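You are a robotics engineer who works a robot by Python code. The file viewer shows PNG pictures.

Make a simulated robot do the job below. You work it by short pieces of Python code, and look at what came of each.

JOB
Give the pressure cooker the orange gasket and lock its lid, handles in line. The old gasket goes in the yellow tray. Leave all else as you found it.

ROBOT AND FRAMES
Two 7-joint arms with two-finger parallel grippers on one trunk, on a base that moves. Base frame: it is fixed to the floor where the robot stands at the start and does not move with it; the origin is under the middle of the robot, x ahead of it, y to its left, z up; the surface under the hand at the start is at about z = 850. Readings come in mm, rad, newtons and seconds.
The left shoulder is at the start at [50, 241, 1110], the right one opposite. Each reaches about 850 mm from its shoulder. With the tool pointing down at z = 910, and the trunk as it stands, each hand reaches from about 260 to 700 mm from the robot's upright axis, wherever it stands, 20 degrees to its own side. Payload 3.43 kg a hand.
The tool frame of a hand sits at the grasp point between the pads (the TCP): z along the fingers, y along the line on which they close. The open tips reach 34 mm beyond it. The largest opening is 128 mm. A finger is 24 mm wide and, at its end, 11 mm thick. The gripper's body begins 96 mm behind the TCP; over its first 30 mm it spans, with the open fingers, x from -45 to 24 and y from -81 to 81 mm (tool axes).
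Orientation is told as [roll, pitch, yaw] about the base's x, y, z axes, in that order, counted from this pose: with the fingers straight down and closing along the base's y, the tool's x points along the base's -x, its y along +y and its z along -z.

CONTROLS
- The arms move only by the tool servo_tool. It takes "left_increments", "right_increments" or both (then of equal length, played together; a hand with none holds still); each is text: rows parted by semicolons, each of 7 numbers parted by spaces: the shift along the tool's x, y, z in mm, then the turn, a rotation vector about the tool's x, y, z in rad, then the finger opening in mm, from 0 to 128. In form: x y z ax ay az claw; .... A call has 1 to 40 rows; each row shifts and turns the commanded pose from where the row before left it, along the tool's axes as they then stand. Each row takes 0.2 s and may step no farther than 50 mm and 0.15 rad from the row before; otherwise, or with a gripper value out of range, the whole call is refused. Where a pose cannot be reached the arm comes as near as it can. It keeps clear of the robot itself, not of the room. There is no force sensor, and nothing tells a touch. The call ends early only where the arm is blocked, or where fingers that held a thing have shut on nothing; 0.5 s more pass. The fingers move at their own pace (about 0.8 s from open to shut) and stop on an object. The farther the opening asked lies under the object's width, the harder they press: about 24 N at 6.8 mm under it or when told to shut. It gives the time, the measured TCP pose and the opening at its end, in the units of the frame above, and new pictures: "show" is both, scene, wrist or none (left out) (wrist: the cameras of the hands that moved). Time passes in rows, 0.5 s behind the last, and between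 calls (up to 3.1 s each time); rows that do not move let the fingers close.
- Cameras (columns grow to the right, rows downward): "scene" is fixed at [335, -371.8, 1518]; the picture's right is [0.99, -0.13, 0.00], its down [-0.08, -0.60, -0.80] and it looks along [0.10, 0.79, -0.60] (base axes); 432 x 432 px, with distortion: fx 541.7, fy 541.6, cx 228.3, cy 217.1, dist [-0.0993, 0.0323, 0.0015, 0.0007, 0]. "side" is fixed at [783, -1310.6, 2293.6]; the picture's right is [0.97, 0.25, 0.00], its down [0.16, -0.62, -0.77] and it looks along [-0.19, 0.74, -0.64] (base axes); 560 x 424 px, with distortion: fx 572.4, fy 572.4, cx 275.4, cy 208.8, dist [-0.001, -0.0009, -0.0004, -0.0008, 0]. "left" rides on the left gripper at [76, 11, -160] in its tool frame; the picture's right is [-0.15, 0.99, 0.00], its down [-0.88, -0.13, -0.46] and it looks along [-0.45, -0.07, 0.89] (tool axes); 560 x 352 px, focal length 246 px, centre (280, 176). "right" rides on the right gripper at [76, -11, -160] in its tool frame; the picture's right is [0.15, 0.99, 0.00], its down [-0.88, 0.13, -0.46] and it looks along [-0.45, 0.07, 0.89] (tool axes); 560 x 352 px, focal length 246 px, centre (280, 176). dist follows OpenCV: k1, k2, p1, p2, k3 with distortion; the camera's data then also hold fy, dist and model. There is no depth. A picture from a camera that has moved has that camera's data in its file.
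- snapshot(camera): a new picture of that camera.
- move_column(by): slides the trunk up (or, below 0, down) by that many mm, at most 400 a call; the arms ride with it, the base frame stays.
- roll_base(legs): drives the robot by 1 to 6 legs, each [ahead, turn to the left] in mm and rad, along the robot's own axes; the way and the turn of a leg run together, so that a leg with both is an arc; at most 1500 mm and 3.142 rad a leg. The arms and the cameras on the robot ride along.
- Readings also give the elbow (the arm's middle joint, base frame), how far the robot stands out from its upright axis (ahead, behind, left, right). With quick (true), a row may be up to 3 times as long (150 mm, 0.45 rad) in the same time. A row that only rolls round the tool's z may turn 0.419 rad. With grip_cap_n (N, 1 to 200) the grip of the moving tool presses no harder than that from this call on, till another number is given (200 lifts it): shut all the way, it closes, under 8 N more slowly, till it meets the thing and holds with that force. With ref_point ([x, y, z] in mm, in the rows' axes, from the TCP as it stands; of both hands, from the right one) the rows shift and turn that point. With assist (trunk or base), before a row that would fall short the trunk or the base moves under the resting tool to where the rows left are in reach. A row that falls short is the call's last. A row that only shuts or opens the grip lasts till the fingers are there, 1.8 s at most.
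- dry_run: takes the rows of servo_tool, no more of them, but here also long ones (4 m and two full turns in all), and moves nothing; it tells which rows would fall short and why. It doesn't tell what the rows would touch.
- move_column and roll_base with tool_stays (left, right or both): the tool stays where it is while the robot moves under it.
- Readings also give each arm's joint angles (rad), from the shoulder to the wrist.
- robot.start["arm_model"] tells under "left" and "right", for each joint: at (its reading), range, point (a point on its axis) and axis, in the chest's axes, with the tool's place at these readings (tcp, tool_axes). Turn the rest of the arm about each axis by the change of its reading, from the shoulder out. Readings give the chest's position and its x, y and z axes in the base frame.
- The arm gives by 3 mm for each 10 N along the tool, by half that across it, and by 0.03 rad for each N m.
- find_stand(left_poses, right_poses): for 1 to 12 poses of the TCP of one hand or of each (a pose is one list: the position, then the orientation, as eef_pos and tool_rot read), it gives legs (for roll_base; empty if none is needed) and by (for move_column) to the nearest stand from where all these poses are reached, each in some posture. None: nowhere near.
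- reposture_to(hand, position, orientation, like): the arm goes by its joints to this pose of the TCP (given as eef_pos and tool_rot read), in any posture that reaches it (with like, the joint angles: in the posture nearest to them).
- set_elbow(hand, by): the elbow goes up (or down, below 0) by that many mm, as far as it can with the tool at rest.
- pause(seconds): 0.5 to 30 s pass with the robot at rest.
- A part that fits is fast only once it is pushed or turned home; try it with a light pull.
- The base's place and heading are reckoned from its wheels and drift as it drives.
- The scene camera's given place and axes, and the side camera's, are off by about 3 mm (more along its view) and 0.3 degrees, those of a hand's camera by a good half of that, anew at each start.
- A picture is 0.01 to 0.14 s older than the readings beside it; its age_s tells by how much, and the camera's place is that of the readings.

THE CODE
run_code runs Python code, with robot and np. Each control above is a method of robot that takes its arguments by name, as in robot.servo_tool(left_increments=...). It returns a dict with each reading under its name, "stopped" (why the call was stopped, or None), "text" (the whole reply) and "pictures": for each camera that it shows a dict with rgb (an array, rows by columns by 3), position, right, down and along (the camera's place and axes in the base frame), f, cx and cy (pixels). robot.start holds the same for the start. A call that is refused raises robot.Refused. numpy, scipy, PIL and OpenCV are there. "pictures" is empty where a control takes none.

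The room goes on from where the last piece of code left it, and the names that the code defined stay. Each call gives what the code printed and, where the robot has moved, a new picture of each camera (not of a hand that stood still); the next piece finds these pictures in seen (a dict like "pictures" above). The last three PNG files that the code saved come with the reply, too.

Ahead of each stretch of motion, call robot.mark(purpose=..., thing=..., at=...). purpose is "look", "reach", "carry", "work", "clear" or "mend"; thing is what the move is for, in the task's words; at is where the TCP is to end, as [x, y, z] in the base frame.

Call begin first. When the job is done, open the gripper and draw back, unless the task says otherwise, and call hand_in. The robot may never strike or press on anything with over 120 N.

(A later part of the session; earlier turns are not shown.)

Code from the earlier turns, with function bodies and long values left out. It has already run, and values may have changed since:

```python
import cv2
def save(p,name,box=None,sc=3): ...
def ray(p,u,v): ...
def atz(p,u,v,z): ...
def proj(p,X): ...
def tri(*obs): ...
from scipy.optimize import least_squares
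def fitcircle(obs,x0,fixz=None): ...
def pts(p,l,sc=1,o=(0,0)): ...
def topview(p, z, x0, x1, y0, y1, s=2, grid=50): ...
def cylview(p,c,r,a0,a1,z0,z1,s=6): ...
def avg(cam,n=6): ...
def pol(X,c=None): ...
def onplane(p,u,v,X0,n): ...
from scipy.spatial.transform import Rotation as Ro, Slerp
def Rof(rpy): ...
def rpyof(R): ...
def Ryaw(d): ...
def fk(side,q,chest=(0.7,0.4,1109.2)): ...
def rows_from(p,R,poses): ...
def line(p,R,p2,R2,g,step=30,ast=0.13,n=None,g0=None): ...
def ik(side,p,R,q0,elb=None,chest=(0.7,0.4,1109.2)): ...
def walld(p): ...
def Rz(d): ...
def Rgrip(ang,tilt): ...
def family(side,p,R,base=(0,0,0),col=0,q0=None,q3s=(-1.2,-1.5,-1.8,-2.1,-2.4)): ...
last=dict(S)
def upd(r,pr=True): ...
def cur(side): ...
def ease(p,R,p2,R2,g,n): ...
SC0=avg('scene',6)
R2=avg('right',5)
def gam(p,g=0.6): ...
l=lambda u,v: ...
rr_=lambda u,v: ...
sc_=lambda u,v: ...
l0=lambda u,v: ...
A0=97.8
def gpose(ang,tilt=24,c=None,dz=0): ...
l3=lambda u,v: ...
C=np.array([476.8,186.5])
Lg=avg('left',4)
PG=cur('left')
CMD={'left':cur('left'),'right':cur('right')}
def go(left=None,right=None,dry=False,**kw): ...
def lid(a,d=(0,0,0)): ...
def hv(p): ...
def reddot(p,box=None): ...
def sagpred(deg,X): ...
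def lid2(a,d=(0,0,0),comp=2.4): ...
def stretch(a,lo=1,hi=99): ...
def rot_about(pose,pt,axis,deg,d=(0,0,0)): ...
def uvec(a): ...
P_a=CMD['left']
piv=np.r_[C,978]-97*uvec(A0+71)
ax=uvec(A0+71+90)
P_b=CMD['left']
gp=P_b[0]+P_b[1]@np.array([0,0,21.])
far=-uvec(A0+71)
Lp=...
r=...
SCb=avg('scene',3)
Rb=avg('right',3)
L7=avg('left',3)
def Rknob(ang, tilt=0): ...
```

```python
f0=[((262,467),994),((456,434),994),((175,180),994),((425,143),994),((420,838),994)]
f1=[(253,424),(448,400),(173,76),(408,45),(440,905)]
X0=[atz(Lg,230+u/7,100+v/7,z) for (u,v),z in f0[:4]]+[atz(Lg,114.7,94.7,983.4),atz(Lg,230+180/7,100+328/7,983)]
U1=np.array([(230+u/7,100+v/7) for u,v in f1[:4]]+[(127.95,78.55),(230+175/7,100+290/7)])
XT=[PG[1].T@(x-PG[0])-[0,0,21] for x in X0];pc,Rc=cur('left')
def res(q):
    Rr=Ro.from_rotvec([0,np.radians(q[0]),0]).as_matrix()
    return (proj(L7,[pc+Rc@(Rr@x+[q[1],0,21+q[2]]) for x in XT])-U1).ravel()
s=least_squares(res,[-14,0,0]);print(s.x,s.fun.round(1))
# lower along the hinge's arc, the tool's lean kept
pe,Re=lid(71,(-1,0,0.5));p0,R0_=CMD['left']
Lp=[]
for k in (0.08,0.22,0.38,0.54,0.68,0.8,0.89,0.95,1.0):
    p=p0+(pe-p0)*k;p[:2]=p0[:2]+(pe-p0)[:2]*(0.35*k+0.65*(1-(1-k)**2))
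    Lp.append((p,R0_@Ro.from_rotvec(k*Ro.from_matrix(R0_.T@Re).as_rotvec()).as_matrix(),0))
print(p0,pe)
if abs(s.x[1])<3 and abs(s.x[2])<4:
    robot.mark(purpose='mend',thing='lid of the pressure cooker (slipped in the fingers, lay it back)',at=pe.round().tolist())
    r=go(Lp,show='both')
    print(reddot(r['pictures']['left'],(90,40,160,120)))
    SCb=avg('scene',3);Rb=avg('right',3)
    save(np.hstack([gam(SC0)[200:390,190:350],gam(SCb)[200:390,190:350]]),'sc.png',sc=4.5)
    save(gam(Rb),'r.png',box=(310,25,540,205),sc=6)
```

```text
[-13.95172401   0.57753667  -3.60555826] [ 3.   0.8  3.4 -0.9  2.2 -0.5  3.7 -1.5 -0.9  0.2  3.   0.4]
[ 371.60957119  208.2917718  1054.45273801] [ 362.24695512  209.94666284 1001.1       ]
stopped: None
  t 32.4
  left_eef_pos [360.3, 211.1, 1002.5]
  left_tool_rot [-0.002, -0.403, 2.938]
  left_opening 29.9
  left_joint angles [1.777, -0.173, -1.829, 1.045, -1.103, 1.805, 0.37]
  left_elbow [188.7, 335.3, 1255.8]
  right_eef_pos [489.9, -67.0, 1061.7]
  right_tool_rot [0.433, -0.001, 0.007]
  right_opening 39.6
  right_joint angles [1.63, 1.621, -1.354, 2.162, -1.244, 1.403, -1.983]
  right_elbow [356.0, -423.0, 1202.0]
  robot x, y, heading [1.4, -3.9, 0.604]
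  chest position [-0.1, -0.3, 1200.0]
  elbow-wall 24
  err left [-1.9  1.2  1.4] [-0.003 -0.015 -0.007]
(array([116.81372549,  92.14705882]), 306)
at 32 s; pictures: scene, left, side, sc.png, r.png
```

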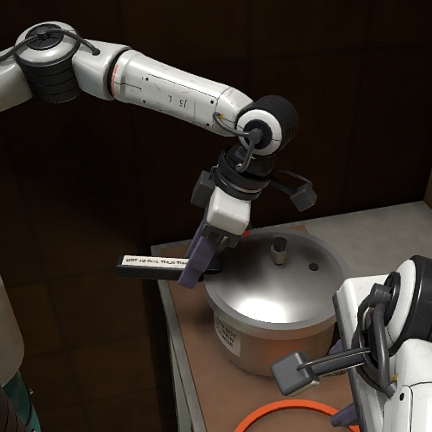

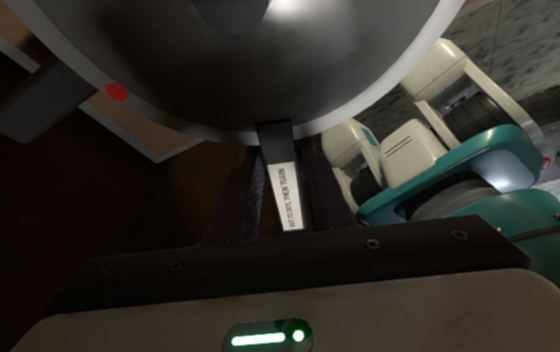

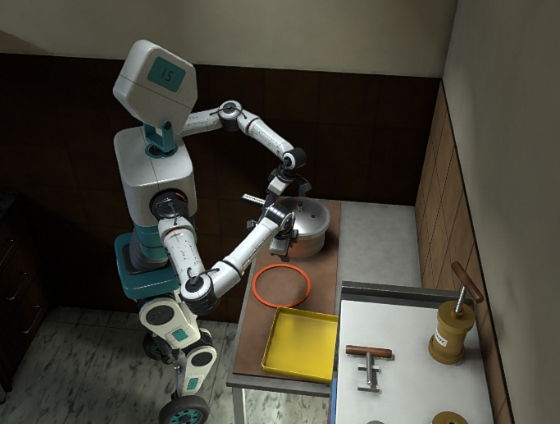

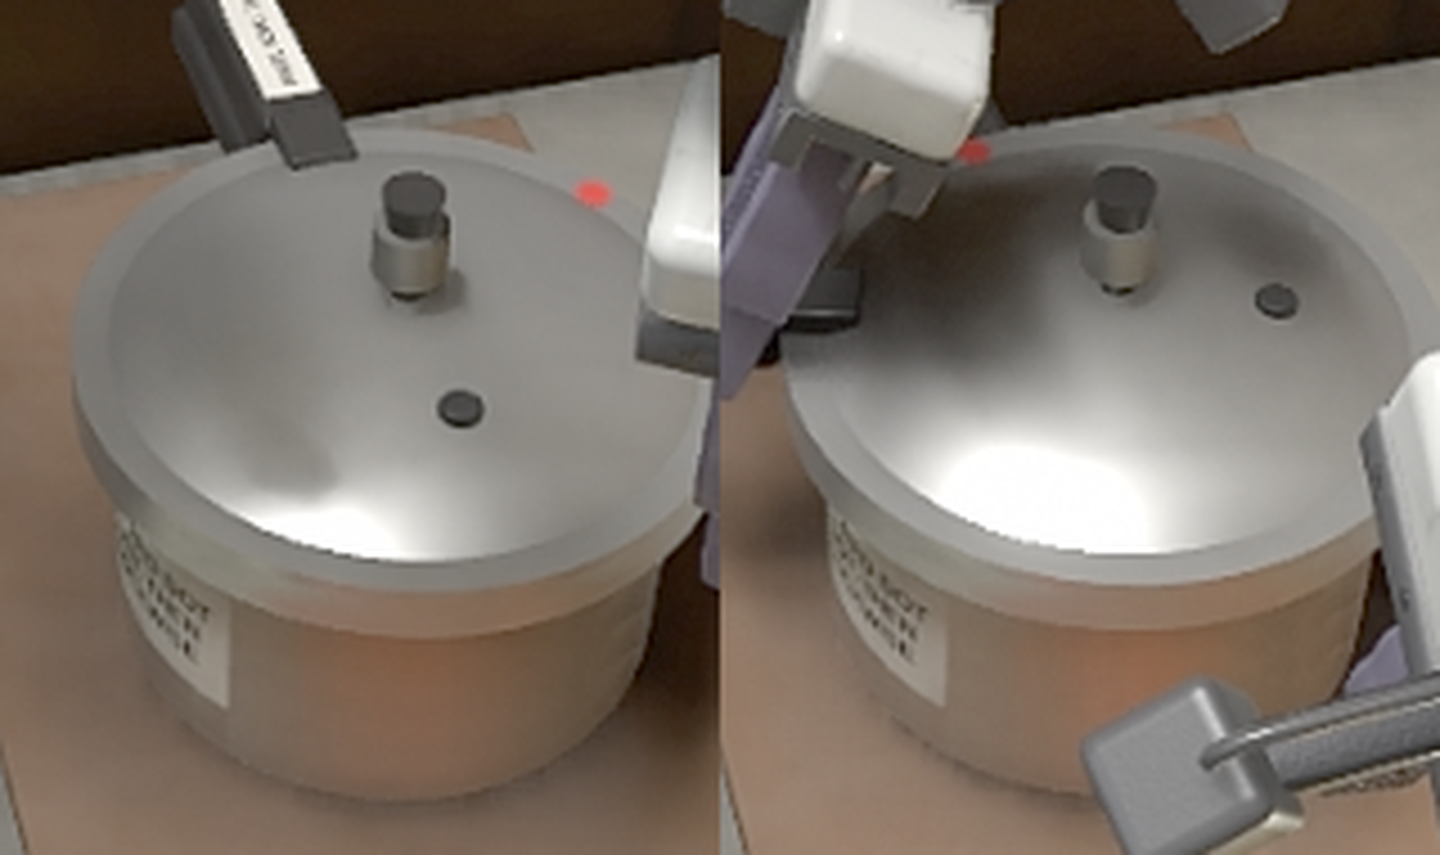

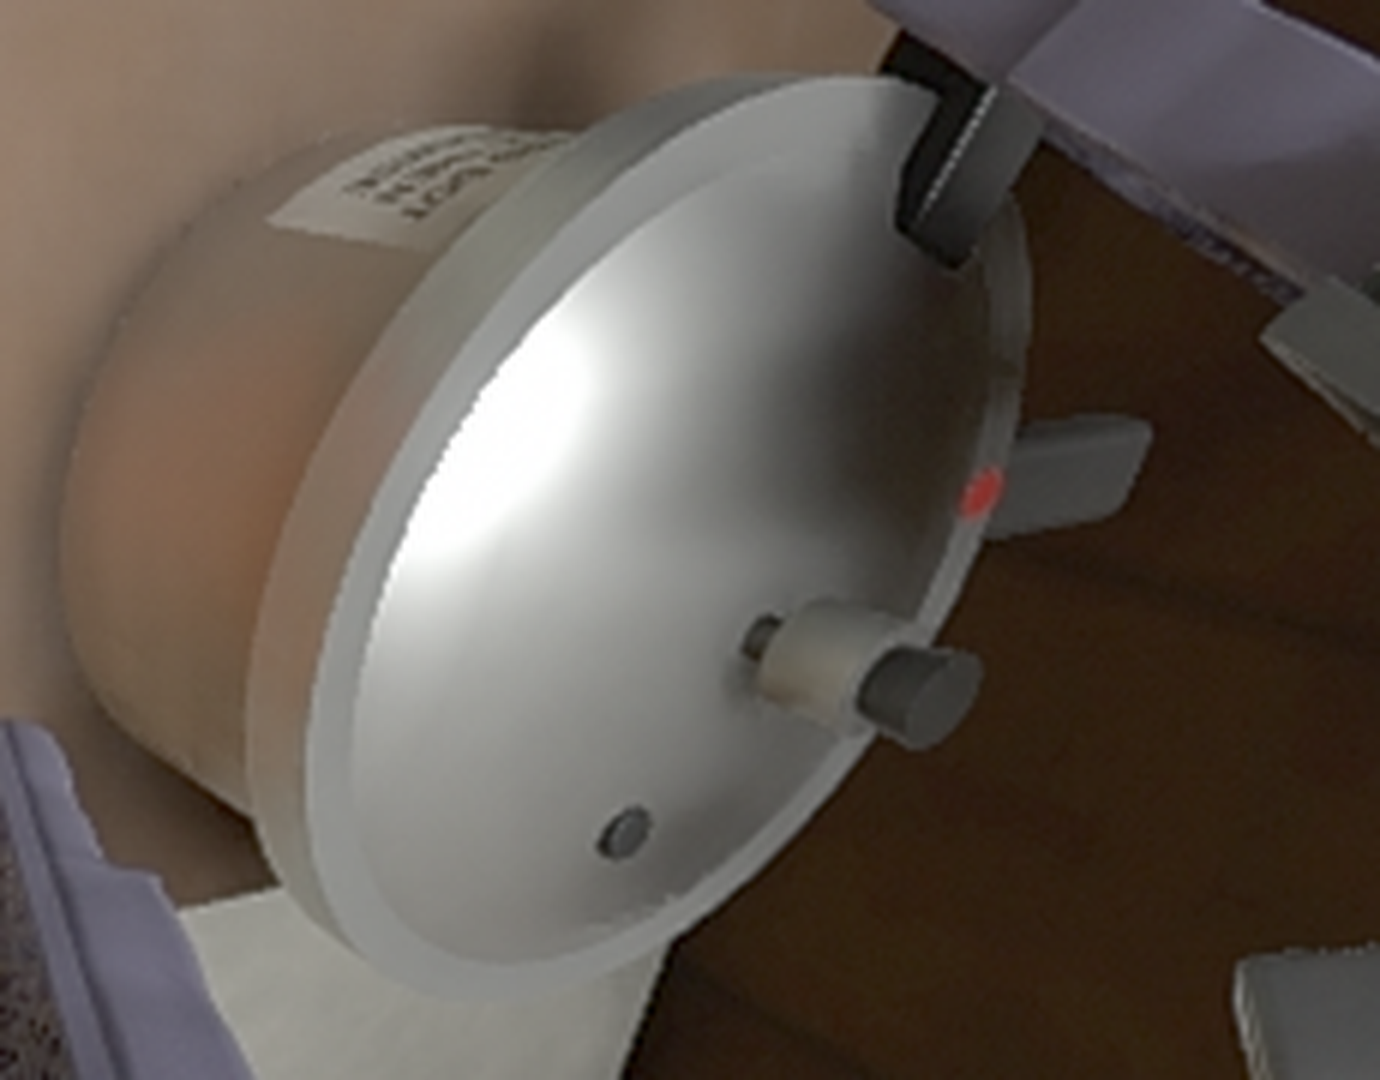

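```python
AH=A0+70.7
Rk=Rknob(AH,0);K=np.array([474.3,187.5,1042.])
robot.mark(purpose='reach',thing='lid of the pressure cooker (middle knob)',at=K.round().tolist())
p0,R0_=CMD['left']
w=Ro.from_matrix(R0_.T@Rk).as_rotvec();print(np.degrees(np.linalg.norm(w)))
def Rmix(st,sy):  # share of the un-leaning, share of the roll
    return Rgrip(A0+71,24*(1-st))@Ro.from_rotvec([0,0,-np.radians(89.7*sy)]).as_matrix()
print(Ro.from_matrix(Rmix(1,1).T@Rk).as_rotvec())
if np.linalg.norm(Ro.from_matrix(Rmix(1,1).T@Rk).as_rotvec())<0.05:
    Lp=[(p0,R0_,50)]
    for s_,z,st,sy in ((0.04,1014,0,0),(0.12,1034,0.08,0),(0.25,1054,0.25,0.06),(0.38,1068,0.38,0.135),(0.5,1078,0.5,0.215),(0.6,1085,0.6,0.3),(0.7,1089,0.7,0.385),(0.78,1091,0.78,0.47),(0.85,1092,0.85,0.56),(0.9,1092,0.9,0.65),(0.94,1092,0.94,0.74),(0.97,1091,0.97,0.83),(0.99,1089,0.99,0.92),(1,1086,1,1)):
        Lp.append((np.r_[p0[:2]+(K-p0)[:2]*s_,z],Rmix(st,sy),50))
    if go(Lp,dry=True): r=go(Lp,show='both')
    L8=avg('left',3);Rb=avg('right',3);SCb=avg('scene',3)
    save(gam(L8),'l.png',box=(120,0,440,250),sc=4)
    save(gam(Rb),'r.png',box=(330,25,560,205),sc=6)
    save(np.hstack([gam(SC0)[200:390,190:350],gam(SCb)[200:390,190:350]]),'sc.png',sc=4.5)
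```

```text
92.25441683011543
[0.00000000e+00 0.00000000e+00 1.89806781e-16]
dry: every row is in reach
stopped: None
  t 36.3
  left_eef_pos [472.2, 187.4, 1085.7]
  left_tool_rot [-0.001, 0.0, -1.771]
  left_opening 49.8
  left_joint angles [1.902, -0.293, -1.712, 0.744, -1.182, 1.649, 1.798]
  left_elbow [196.6, 292.1, 1291.7]
  right_eef_pos [490.2, -67.0, 1061.5]
  right_tool_rot [0.433, 0.001, 0.007]
  right_opening 39.6
  right_joint angles [1.632, 1.62, -1.353, 2.162, -1.243, 1.407, -1.981]
  right_elbow [356.0, -425.5, 1206.6]
  robot x, y, heading [1.4, -3.9, 0.604]
  chest position [0.0, 1.2, 1199.7]
  elbow-wall 68
  err left [-2.1 -0.1 -0.3] [0.    0.001 0.001]
at 36 s; pictures: scene, left, side, l.png, r.png, sc.png
```

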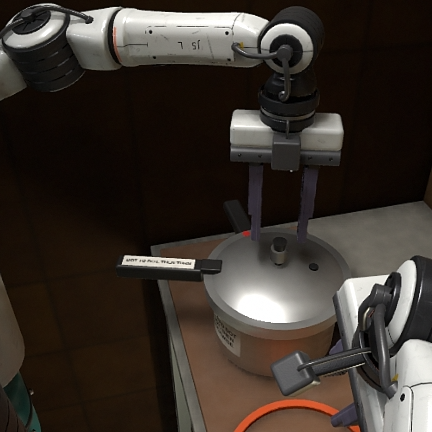

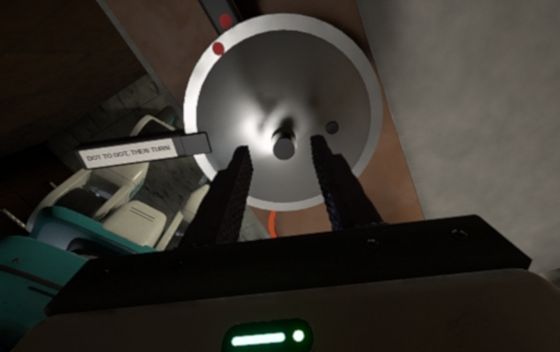

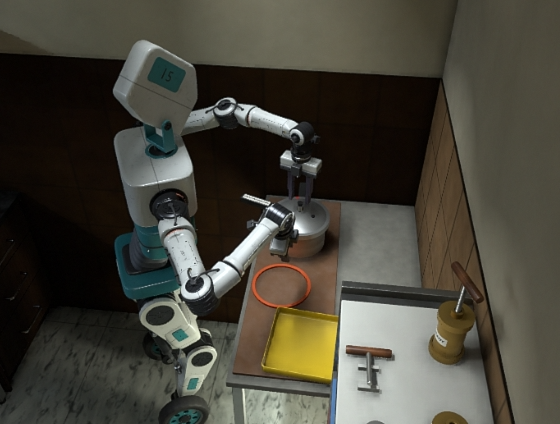

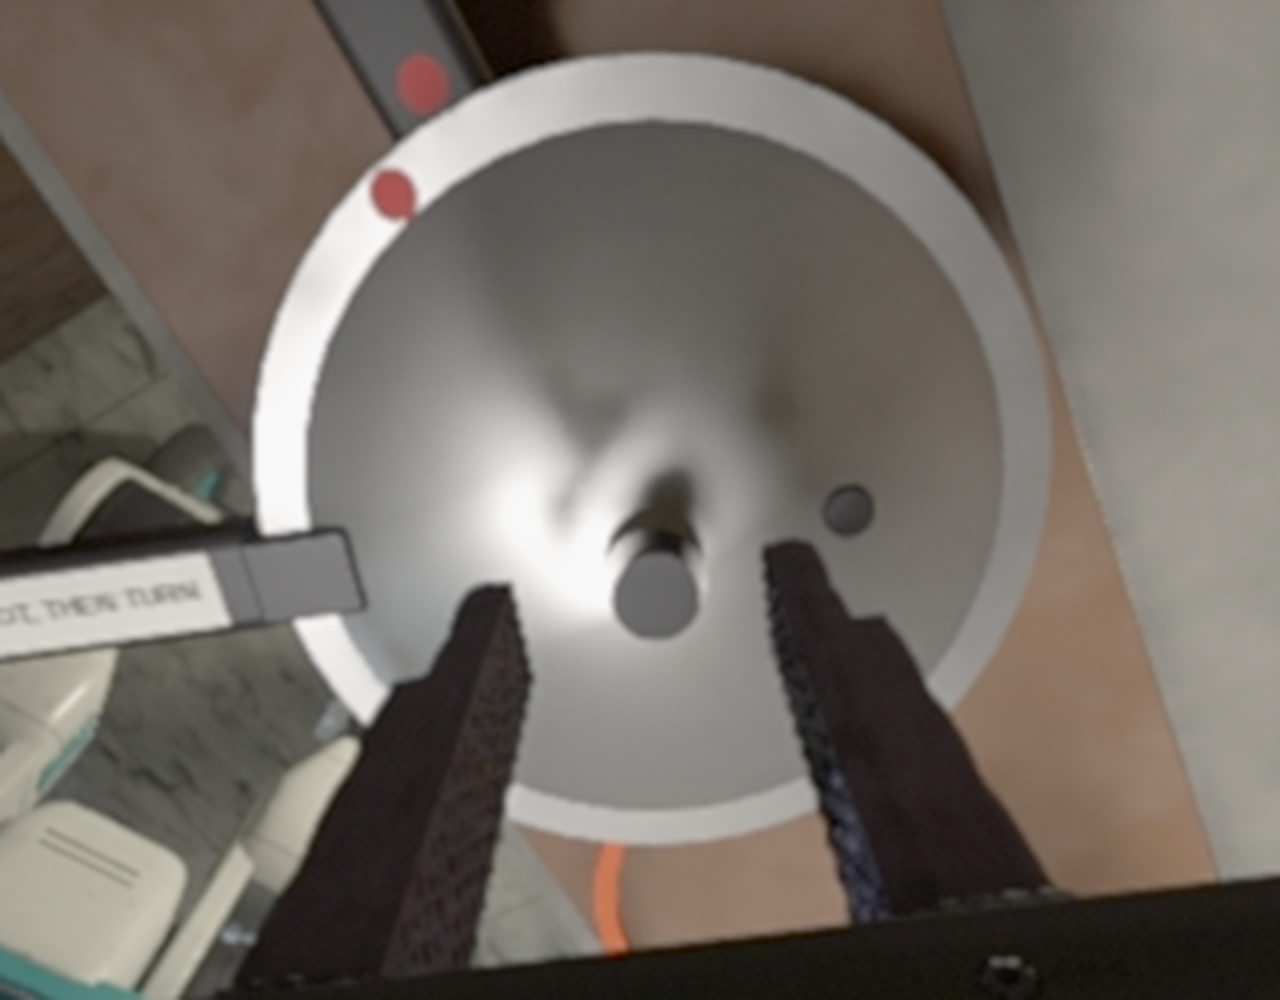

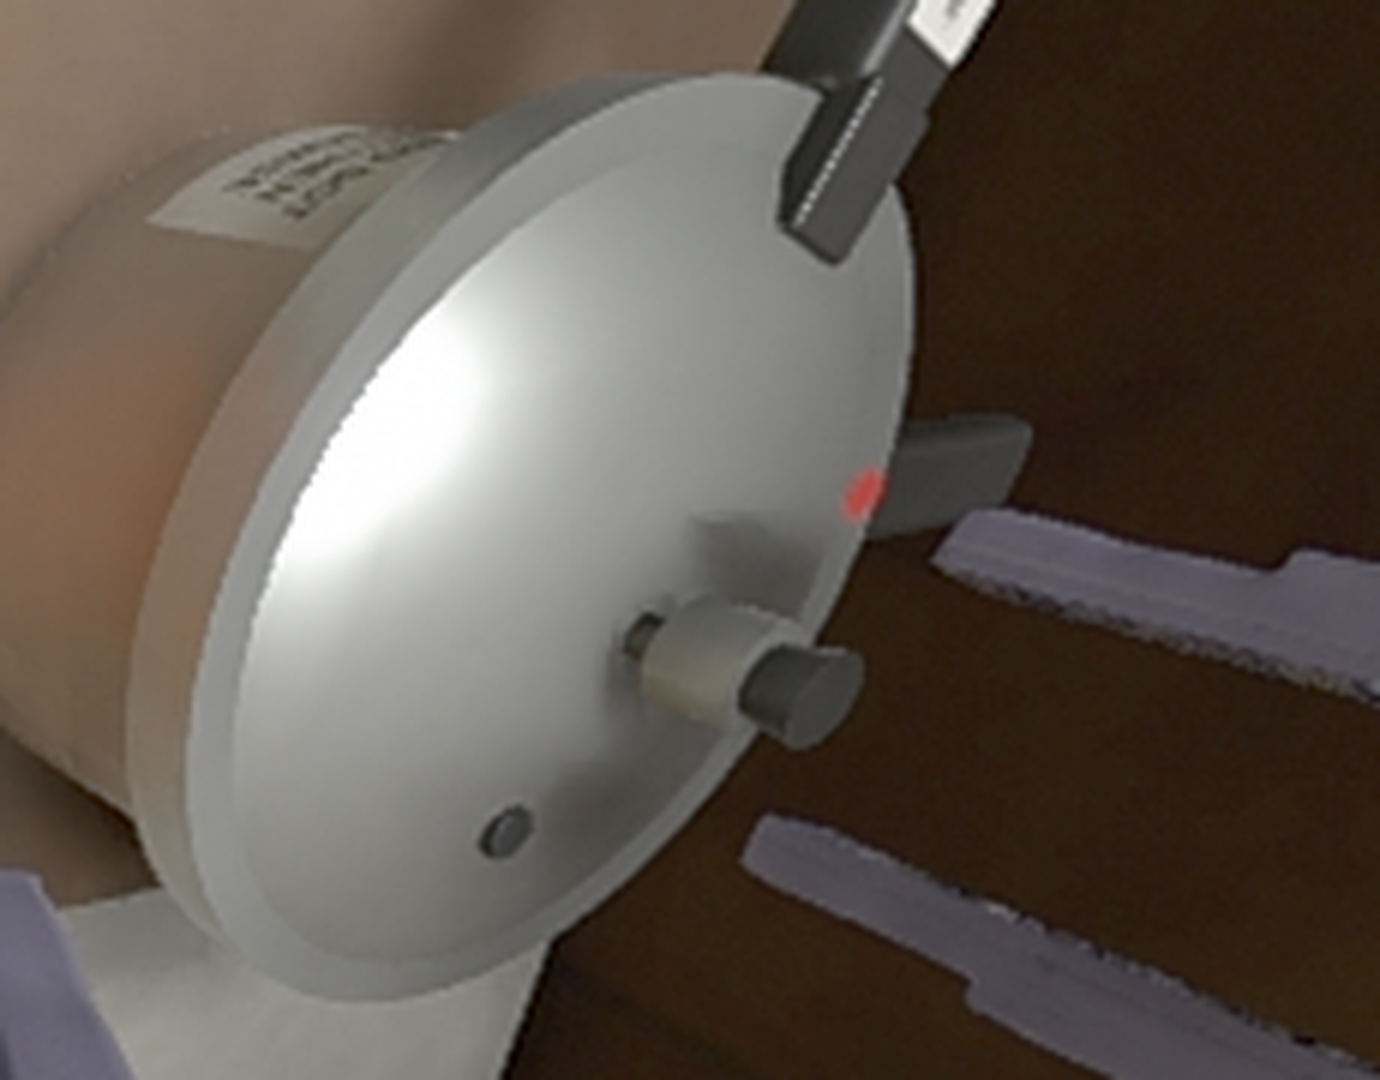

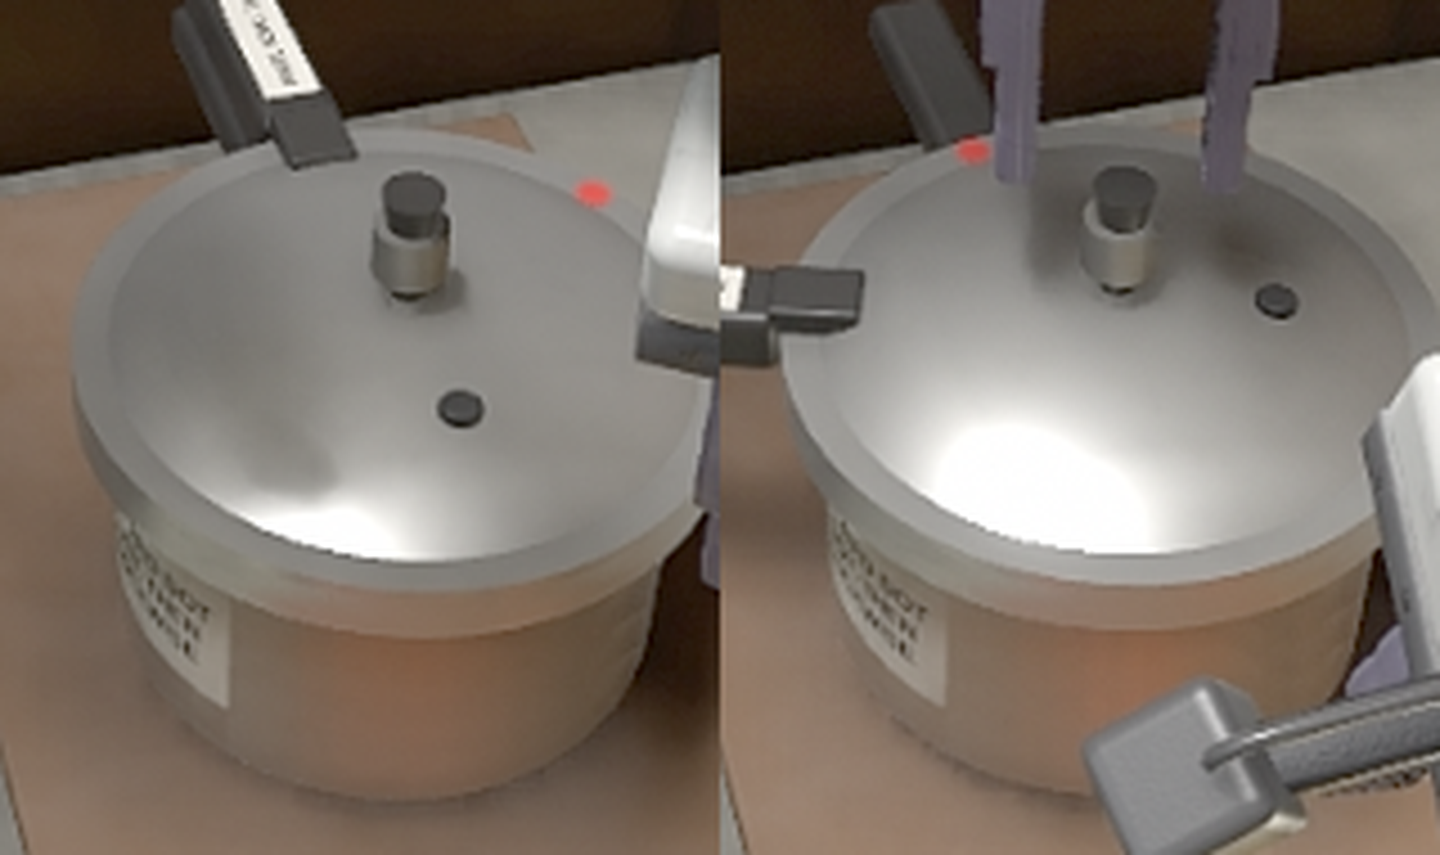

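```python
l8=lambda u,v:(L8,120+u/4,v/4);rb=lambda u,v:(Rb,330+u/6,25+v/6)
print('knob',tri(l8(656,595),rb(822,698)))
o8=[l8(*p) for p in [(253,440),(300,270),(420,125),(560,62),(670,52),(800,76),(940,170),(1030,310),(1050,430),(1020,590),(760,830),(660,844),(560,833),(330,675)]]
orr=[rb(*p) for p in [(187,740),(225,560),(340,345),(490,170),(720,73),(915,280),(600,885),(370,1001),(250,945)]]
print(fitcircle(o8+orr,[475,187,107,985]))
for z in (983,985):print(fitcircle(o8,[475,187,107],z))
Cn=fitcircle(o8,[475,187,107],984)[0][:2]
print('lid dot',pol(atz(*l8(394,194),985),Cn),'pot dot',pol(atz(*l8(423,84),958),Cn),atz(*l8(423,84),958),'lid handle',pol(atz(L8,83,159,996),Cn))
print('knob cyl',[onplane(*rb(*p),np.r_[Cn[0],Cn[1]-12,0],np.array([0,1.,0])).round(1) for p in [(643,680),(725,705)]],onplane(*rb(624,638),np.r_[Cn[0],Cn[1]-6,0],np.array([0,1.,0])).round(1))
```

```text
knob (array([ 477.1,  187.9, 1046.6]), [0.1, 0.1])
(array([476. , 187. , 106. , 986.8]), array([-0.5, -1.1,  0. ,  0. , -0. ,  0.7,  0.5,  1. ,  0.2, -0.6,  0.9,
        0.3, -0.2, -1.9, -0. ,  0.2, -0.6,  1.1, -0.3,  3.1, -2.8,  1.4,
       -1.5]))
(array([476.4, 185.8, 107.5]), array([ 0.3, -0.5,  0.4,  0.2, -0.1,  0.4,  0.1,  0.4, -0.5, -1.2,  0.8,
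        0.5,  0.2, -1.1]))
(array([476.6, 186.3, 106.7]), array([ 0.3, -0.5,  0.4,  0.2, -0.1,  0.4,  0.1,  0.4, -0.5, -1.2,  0.8,
        0.5,  0.2, -1.1]))
lid dot (99.9, 108.1, 985.0) pot dot (118.1, 99.3, 958.0) [457.3351519  302.54321613 958.        ] lid handle (222.9, 167.9, 996.0)
knob cyl [array([ 483.1,  174. , 1019.9]), array([ 482. ,  174. , 1037.4])] [ 477.6  180.  1008.7]
at 36 s; pictures: none, as the robot has not moved
```

```python
K=np.array([478.0,187.3,1044.])
Lp=ease(*CMD['left'],K,Rk,40,4)+[(K,Rk,0)]
r=go(Lp,show='wrist');Lk0=r['pictures']['left'];PK=cur('left')
if 15<last['left_opening']<32:
    robot.mark(purpose='carry',thing='lid of the pressure cooker (lift off and hold aside)',at=[480,290,1128])
    r=go([(K+[0,0,z],Rk,0) for z in (2,5,8,12)],show='both')
L8=avg('left',3);Rb=avg('right',3);SCb=avg('scene',3)
save(np.hstack([gam(Lk0)[0:250,130:430],gam(L8)[0:250,130:430]]),'l.png',sc=2.4)
save(gam(Rb),'r.png',box=(330,25,560,205),sc=6)
save(np.hstack([gam(SC0)[200:390,190:350],gam(SCb)[200:390,190:350]]),'sc.png',sc=4.5)
```

```text
stopped: None
  t 38.2
  left_eef_pos [477.6, 187.7, 1041.9]
  left_tool_rot [-0.004, 0.002, -1.773]
  left_opening 23.4
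  left_joint angles [1.833, -0.288, -1.752, 0.778, -1.215, 1.578, 1.81]
  left_elbow [198.8, 295.3, 1271.9]
  right_eef_pos [490.3, -67.1, 1061.4]
  right_tool_rot [0.433, 0.001, 0.007]
  right_opening 39.6
  right_joint angles [1.632, 1.62, -1.353, 2.162, -1.243, 1.407, -1.981]
  right_elbow [356.0, -425.5, 1206.6]
  robot x, y, heading [1.5, -3.9, 0.604]
  chest position [0.1, 1.2, 1199.7]
  elbow-wall 65
  err left [-0.4  0.4 -2.1] [ 0.003  0.004 -0.001]
stopped: None
  t 39.3
  left_eef_pos [476.4, 187.4, 1055.7]
  left_tool_rot [-0.002, 0.002, -1.773]
  left_opening 23.4
  left_joint angles [1.852, -0.291, -1.74, 0.763, -1.206, 1.597, 1.801]
  left_elbow [197.5, 293.3, 1277.2]
  right_eef_pos [490.2, -67.0, 1061.5]
  right_tool_rot [0.433, 0.001, 0.007]
  right_opening 39.6
  right_joint angles [1.632, 1.62, -1.353, 2.162, -1.243, 1.407, -1.981]
  right_elbow [356.0, -425.5, 1206.6]
  robot x, y, heading [1.4, -3.9, 0.604]
  chest position [0.0, 1.2, 1199.7]
  elbow-wall 67
  err left [-1.6  0.1 -0.3] [ 0.002  0.002 -0.001]
at 39 s; pictures: scene, left, side, l.png, r.png, sc.png
```

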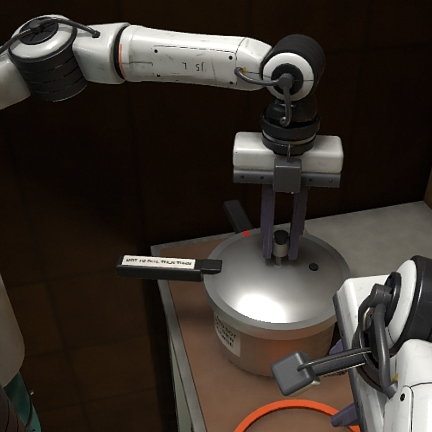

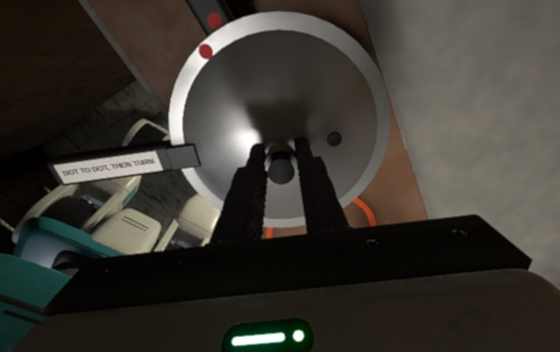

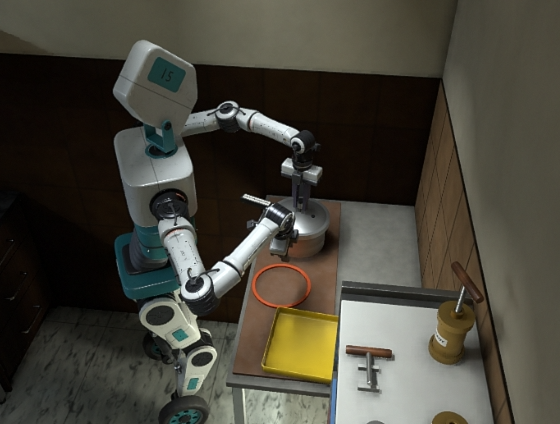

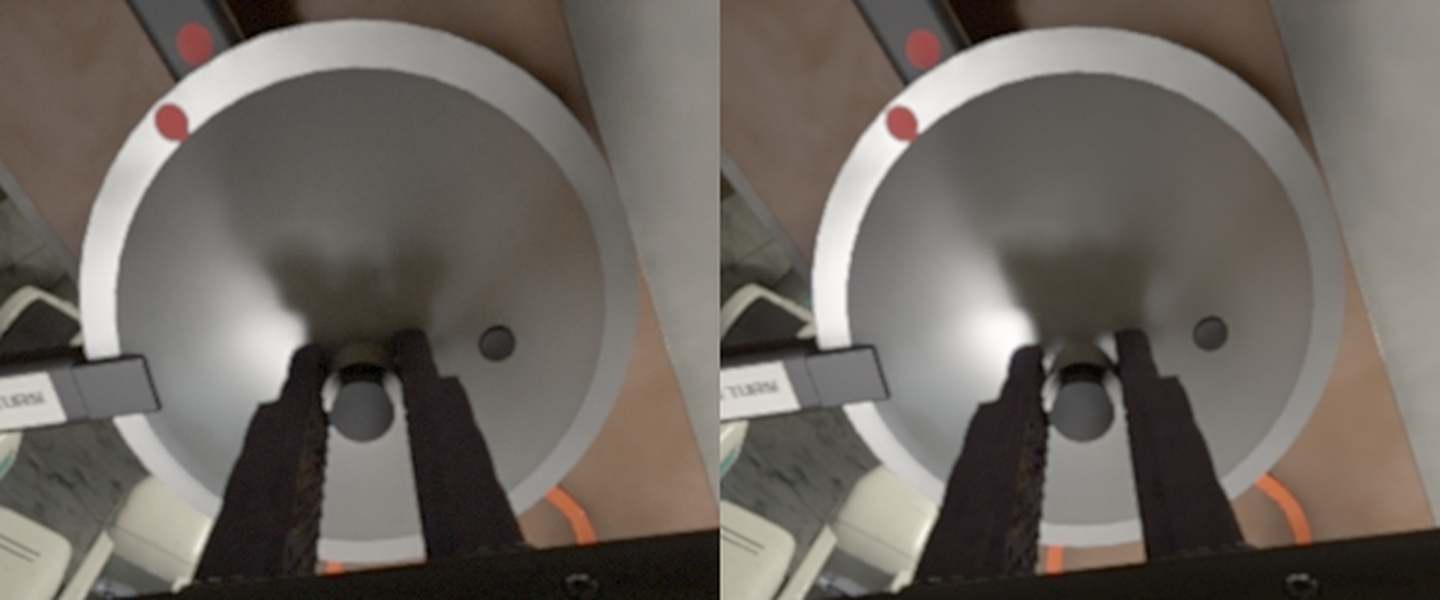

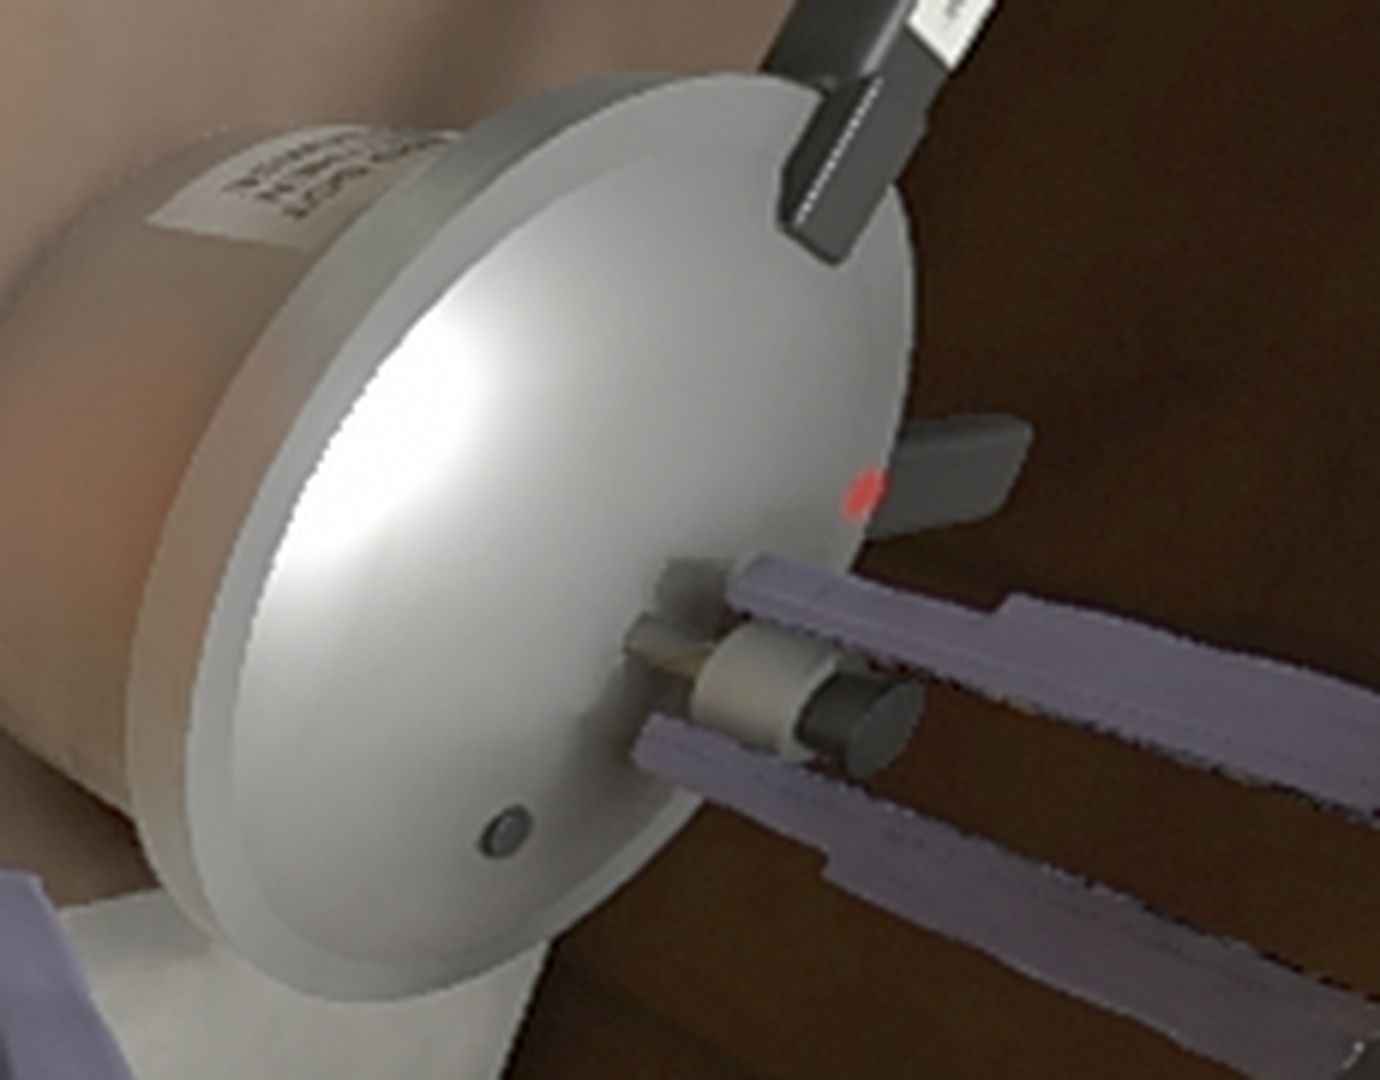

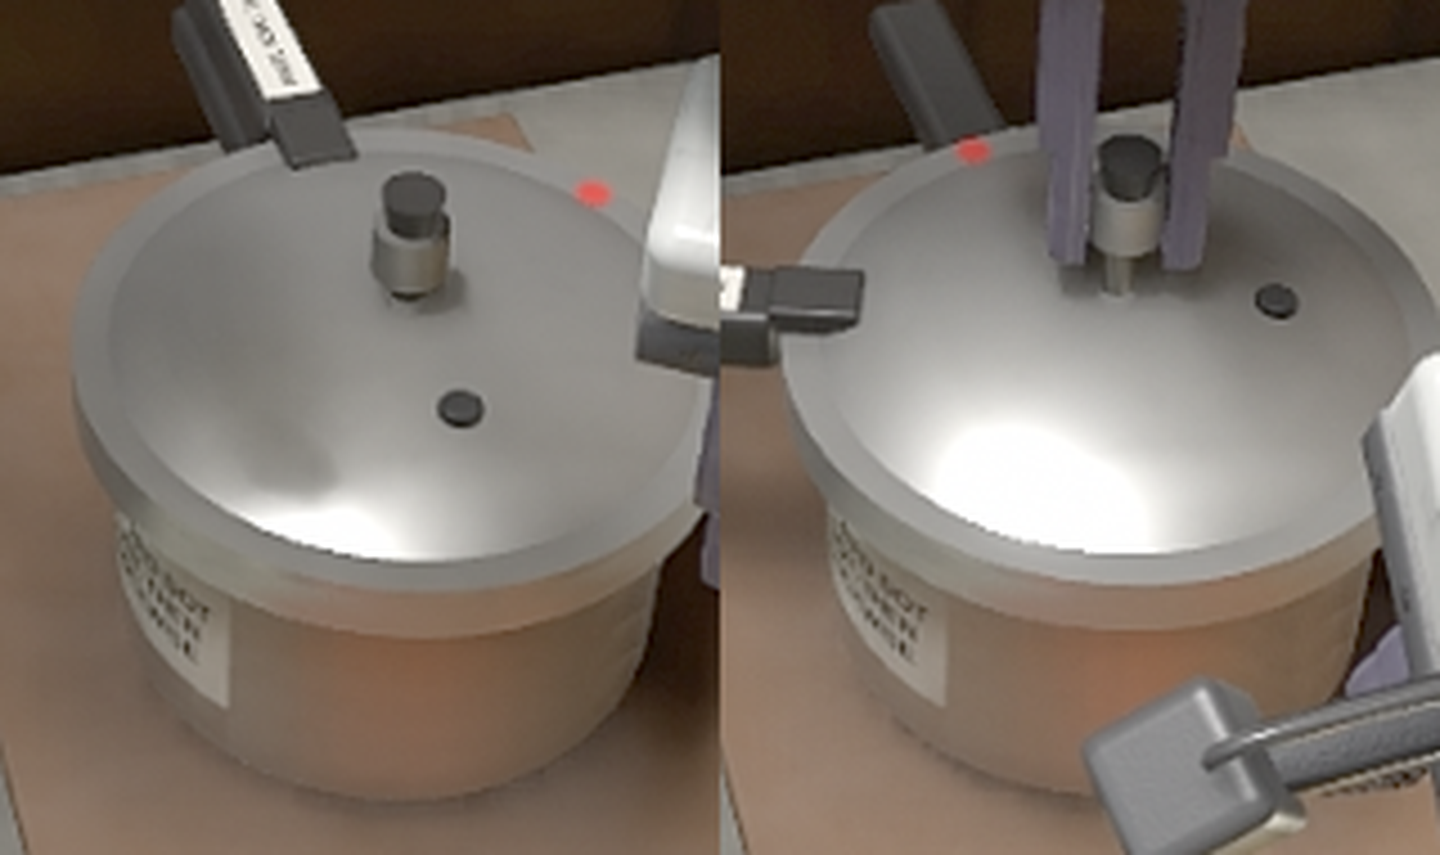

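```python
robot.mark(purpose='mend',thing='weight of the pressure cooker (set back on its vent pipe)',at=K.round().tolist())
r=go([(K+[0,0,z],Rk,0) for z in (9,5,2,0)],show='wrist')
Lk1=r['pictures']['left']
d=np.abs(cv2.GaussianBlur(Lk1['rgb'].astype(np.float32),(0,0),1.5)-cv2.GaussianBlur(Lk0['rgb'].astype(np.float32),(0,0),1.5));print(d[140:190,260:300].mean(),cur('left')[0]-PK[0])
if abs(cur('left')[0][2]-PK[0][2])<3:
    robot.mark(purpose='clear',thing='weight of the pressure cooker',at=(K+[0,0,56]).round().tolist())
    r=go([(K,Rk,52)]+ease(K,Rk,K+[-3,0,56],Rk,52,4),show='both')
Rb=avg('right',3)
save(np.hstack([gam(Lk0)[0:250,130:430],gam(Lk1)[0:250,130:430]]),'l.png',sc=2.4)
save(gam(Rb),'r.png',box=(330,25,560,205),sc=6)
```

```text
stopped: None
  t 40.4
  left_eef_pos [477.6, 189.5, 1043.9]
  left_tool_rot [-0.003, 0.003, -1.775]
  left_opening 23.4
  left_joint angles [1.833, -0.288, -1.751, 0.775, -1.215, 1.58, 1.806]
  left_elbow [201.4, 299.7, 1268.5]
  right_eef_pos [490.0, -67.1, 1061.6]
  right_tool_rot [0.433, -0.001, 0.007]
  right_opening 39.6
  right_joint angles [1.632, 1.62, -1.353, 2.162, -1.243, 1.407, -1.981]
  right_elbow [356.0, -425.5, 1206.6]
  robot x, y, heading [1.4, -3.9, 0.604]
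  chest position [-0.3, 1.1, 1199.8]
  elbow-wall 61
  err left [-0.4  2.2 -0.1] [ 0.004  0.002 -0.003]
3.802395 [0.  1.8 2. ]
stopped: None
  t 42.0
  left_eef_pos [477.0, 188.0, 1080.2]
  left_tool_rot [0.002, 0.001, -1.775]
  left_opening 52.6
  left_joint angles [1.892, -0.298, -1.716, 0.733, -1.192, 1.639, 1.787]
  left_elbow [196.1, 290.2, 1286.2]
  right_eef_pos [490.2, -67.0, 1061.5]
  right_tool_rot [0.433, 0.001, 0.007]
  right_opening 39.6
  right_joint angles [1.632, 1.62, -1.353, 2.162, -1.243, 1.407, -1.981]
  right_elbow [356.0, -425.5, 1206.6]
  robot x, y, heading [1.4, -3.9, 0.604]
  chest position [0.0, 1.2, 1199.7]
  elbow-wall 70
  err left [  2.    0.7 -19.8] [ 0.001 -0.002 -0.003]
at 42 s; pictures: scene, left, side, l.png, r.png
```

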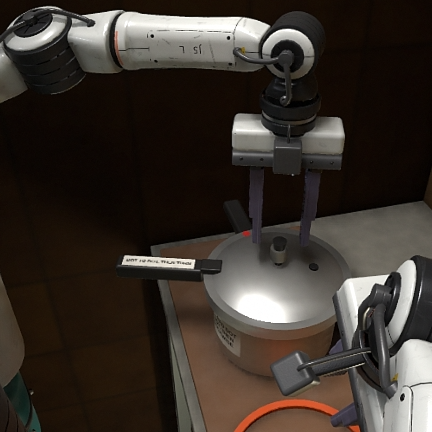

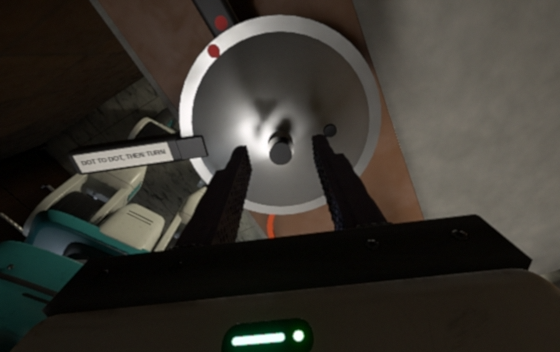

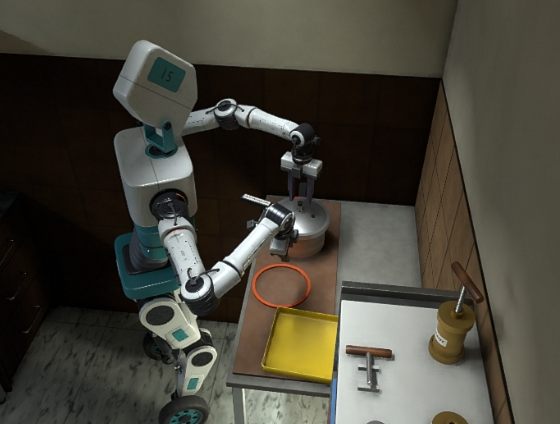

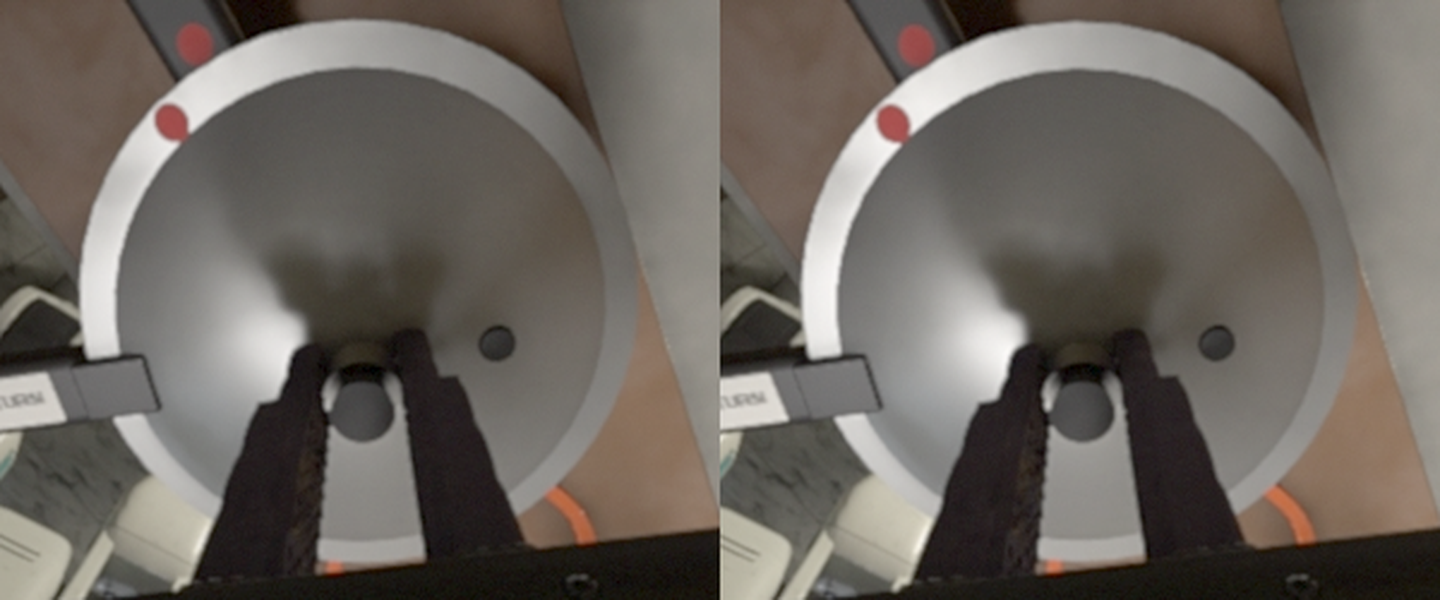

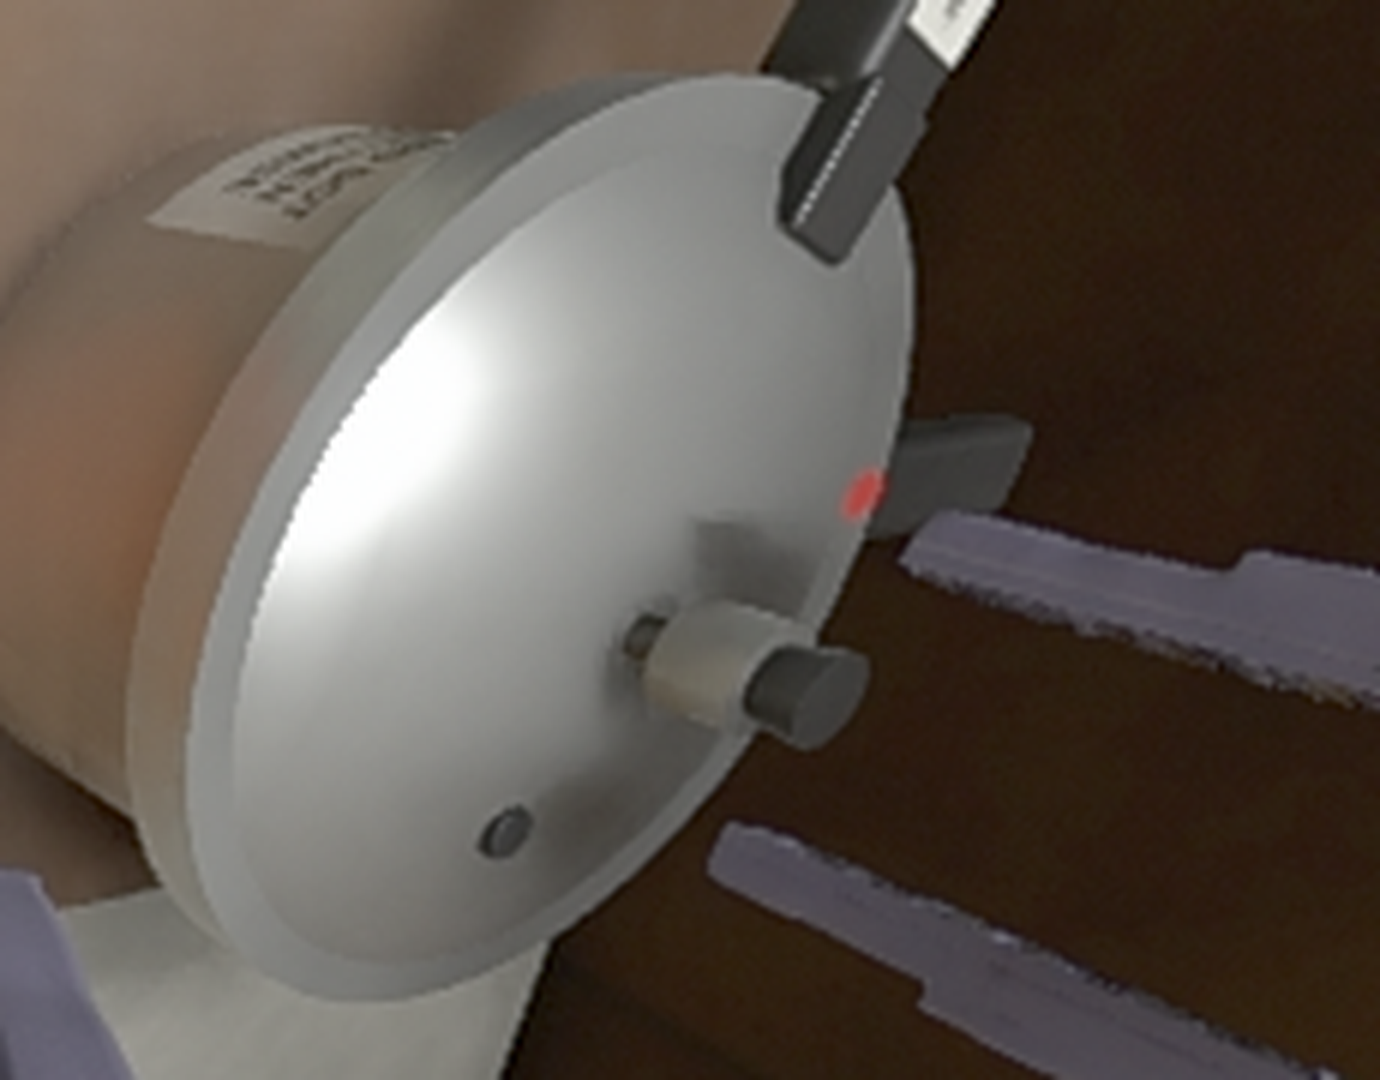

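```python
print(r['text'])
L9=avg('left',4);SCb=avg('scene',4)
save(gam(L9),'l.png',box=(220,100,360,190),sc=9)
save(np.hstack([gam(SC0)[225:285,255:305],gam(SCb)[225:285,255:305]]),'sc.png',sc=13)
save(np.hstack([gam(R2)[115:165,420:480],gam(Rb)[115:165,420:480]]),'r.png',sc=11)
```

```text
t: 42.0
left_eef_pos: [477.0, 188.0, 1080.2]
left_tool_rot: [0.002, 0.001, -1.775]
left_opening: 52.6
left_joint angles: [1.892, -0.298, -1.716, 0.733, -1.192, 1.639, 1.787]
left_elbow: [196.1, 290.2, 1286.2]
left hand out of reach, approached as far as the arm can: row 4 (row 4: the arm would meet the robot's body; short by 8.0 mm and 0.0 rad)
right_eef_pos: [490.2, -67.0, 1061.5]
right_tool_rot: [0.433, 0.001, 0.007]
right_opening: 39.6
right_joint angles: [1.632, 1.62, -1.353, 2.162, -1.243, 1.407, -1.981]
right_elbow: [356.0, -425.5, 1206.6]
left joints allow a turn about the tool's z of: [4.712, 0.0]
trunk travel left (down, up): [-371.0, 30.0]
robot x, y, heading: [1.4, -3.9, 0.604]
stands out: [585.0, 280.0, 304.0, 613.0]
chest position: [0.0, 1.2, 1199.7]
chest axes: [[0.824, 0.5665, 0.0], [-0.5665, 0.824, 0.0], [0.0, 0.0, 1.0]]
at 42 s; pictures: l.png, sc.png, r.png
```

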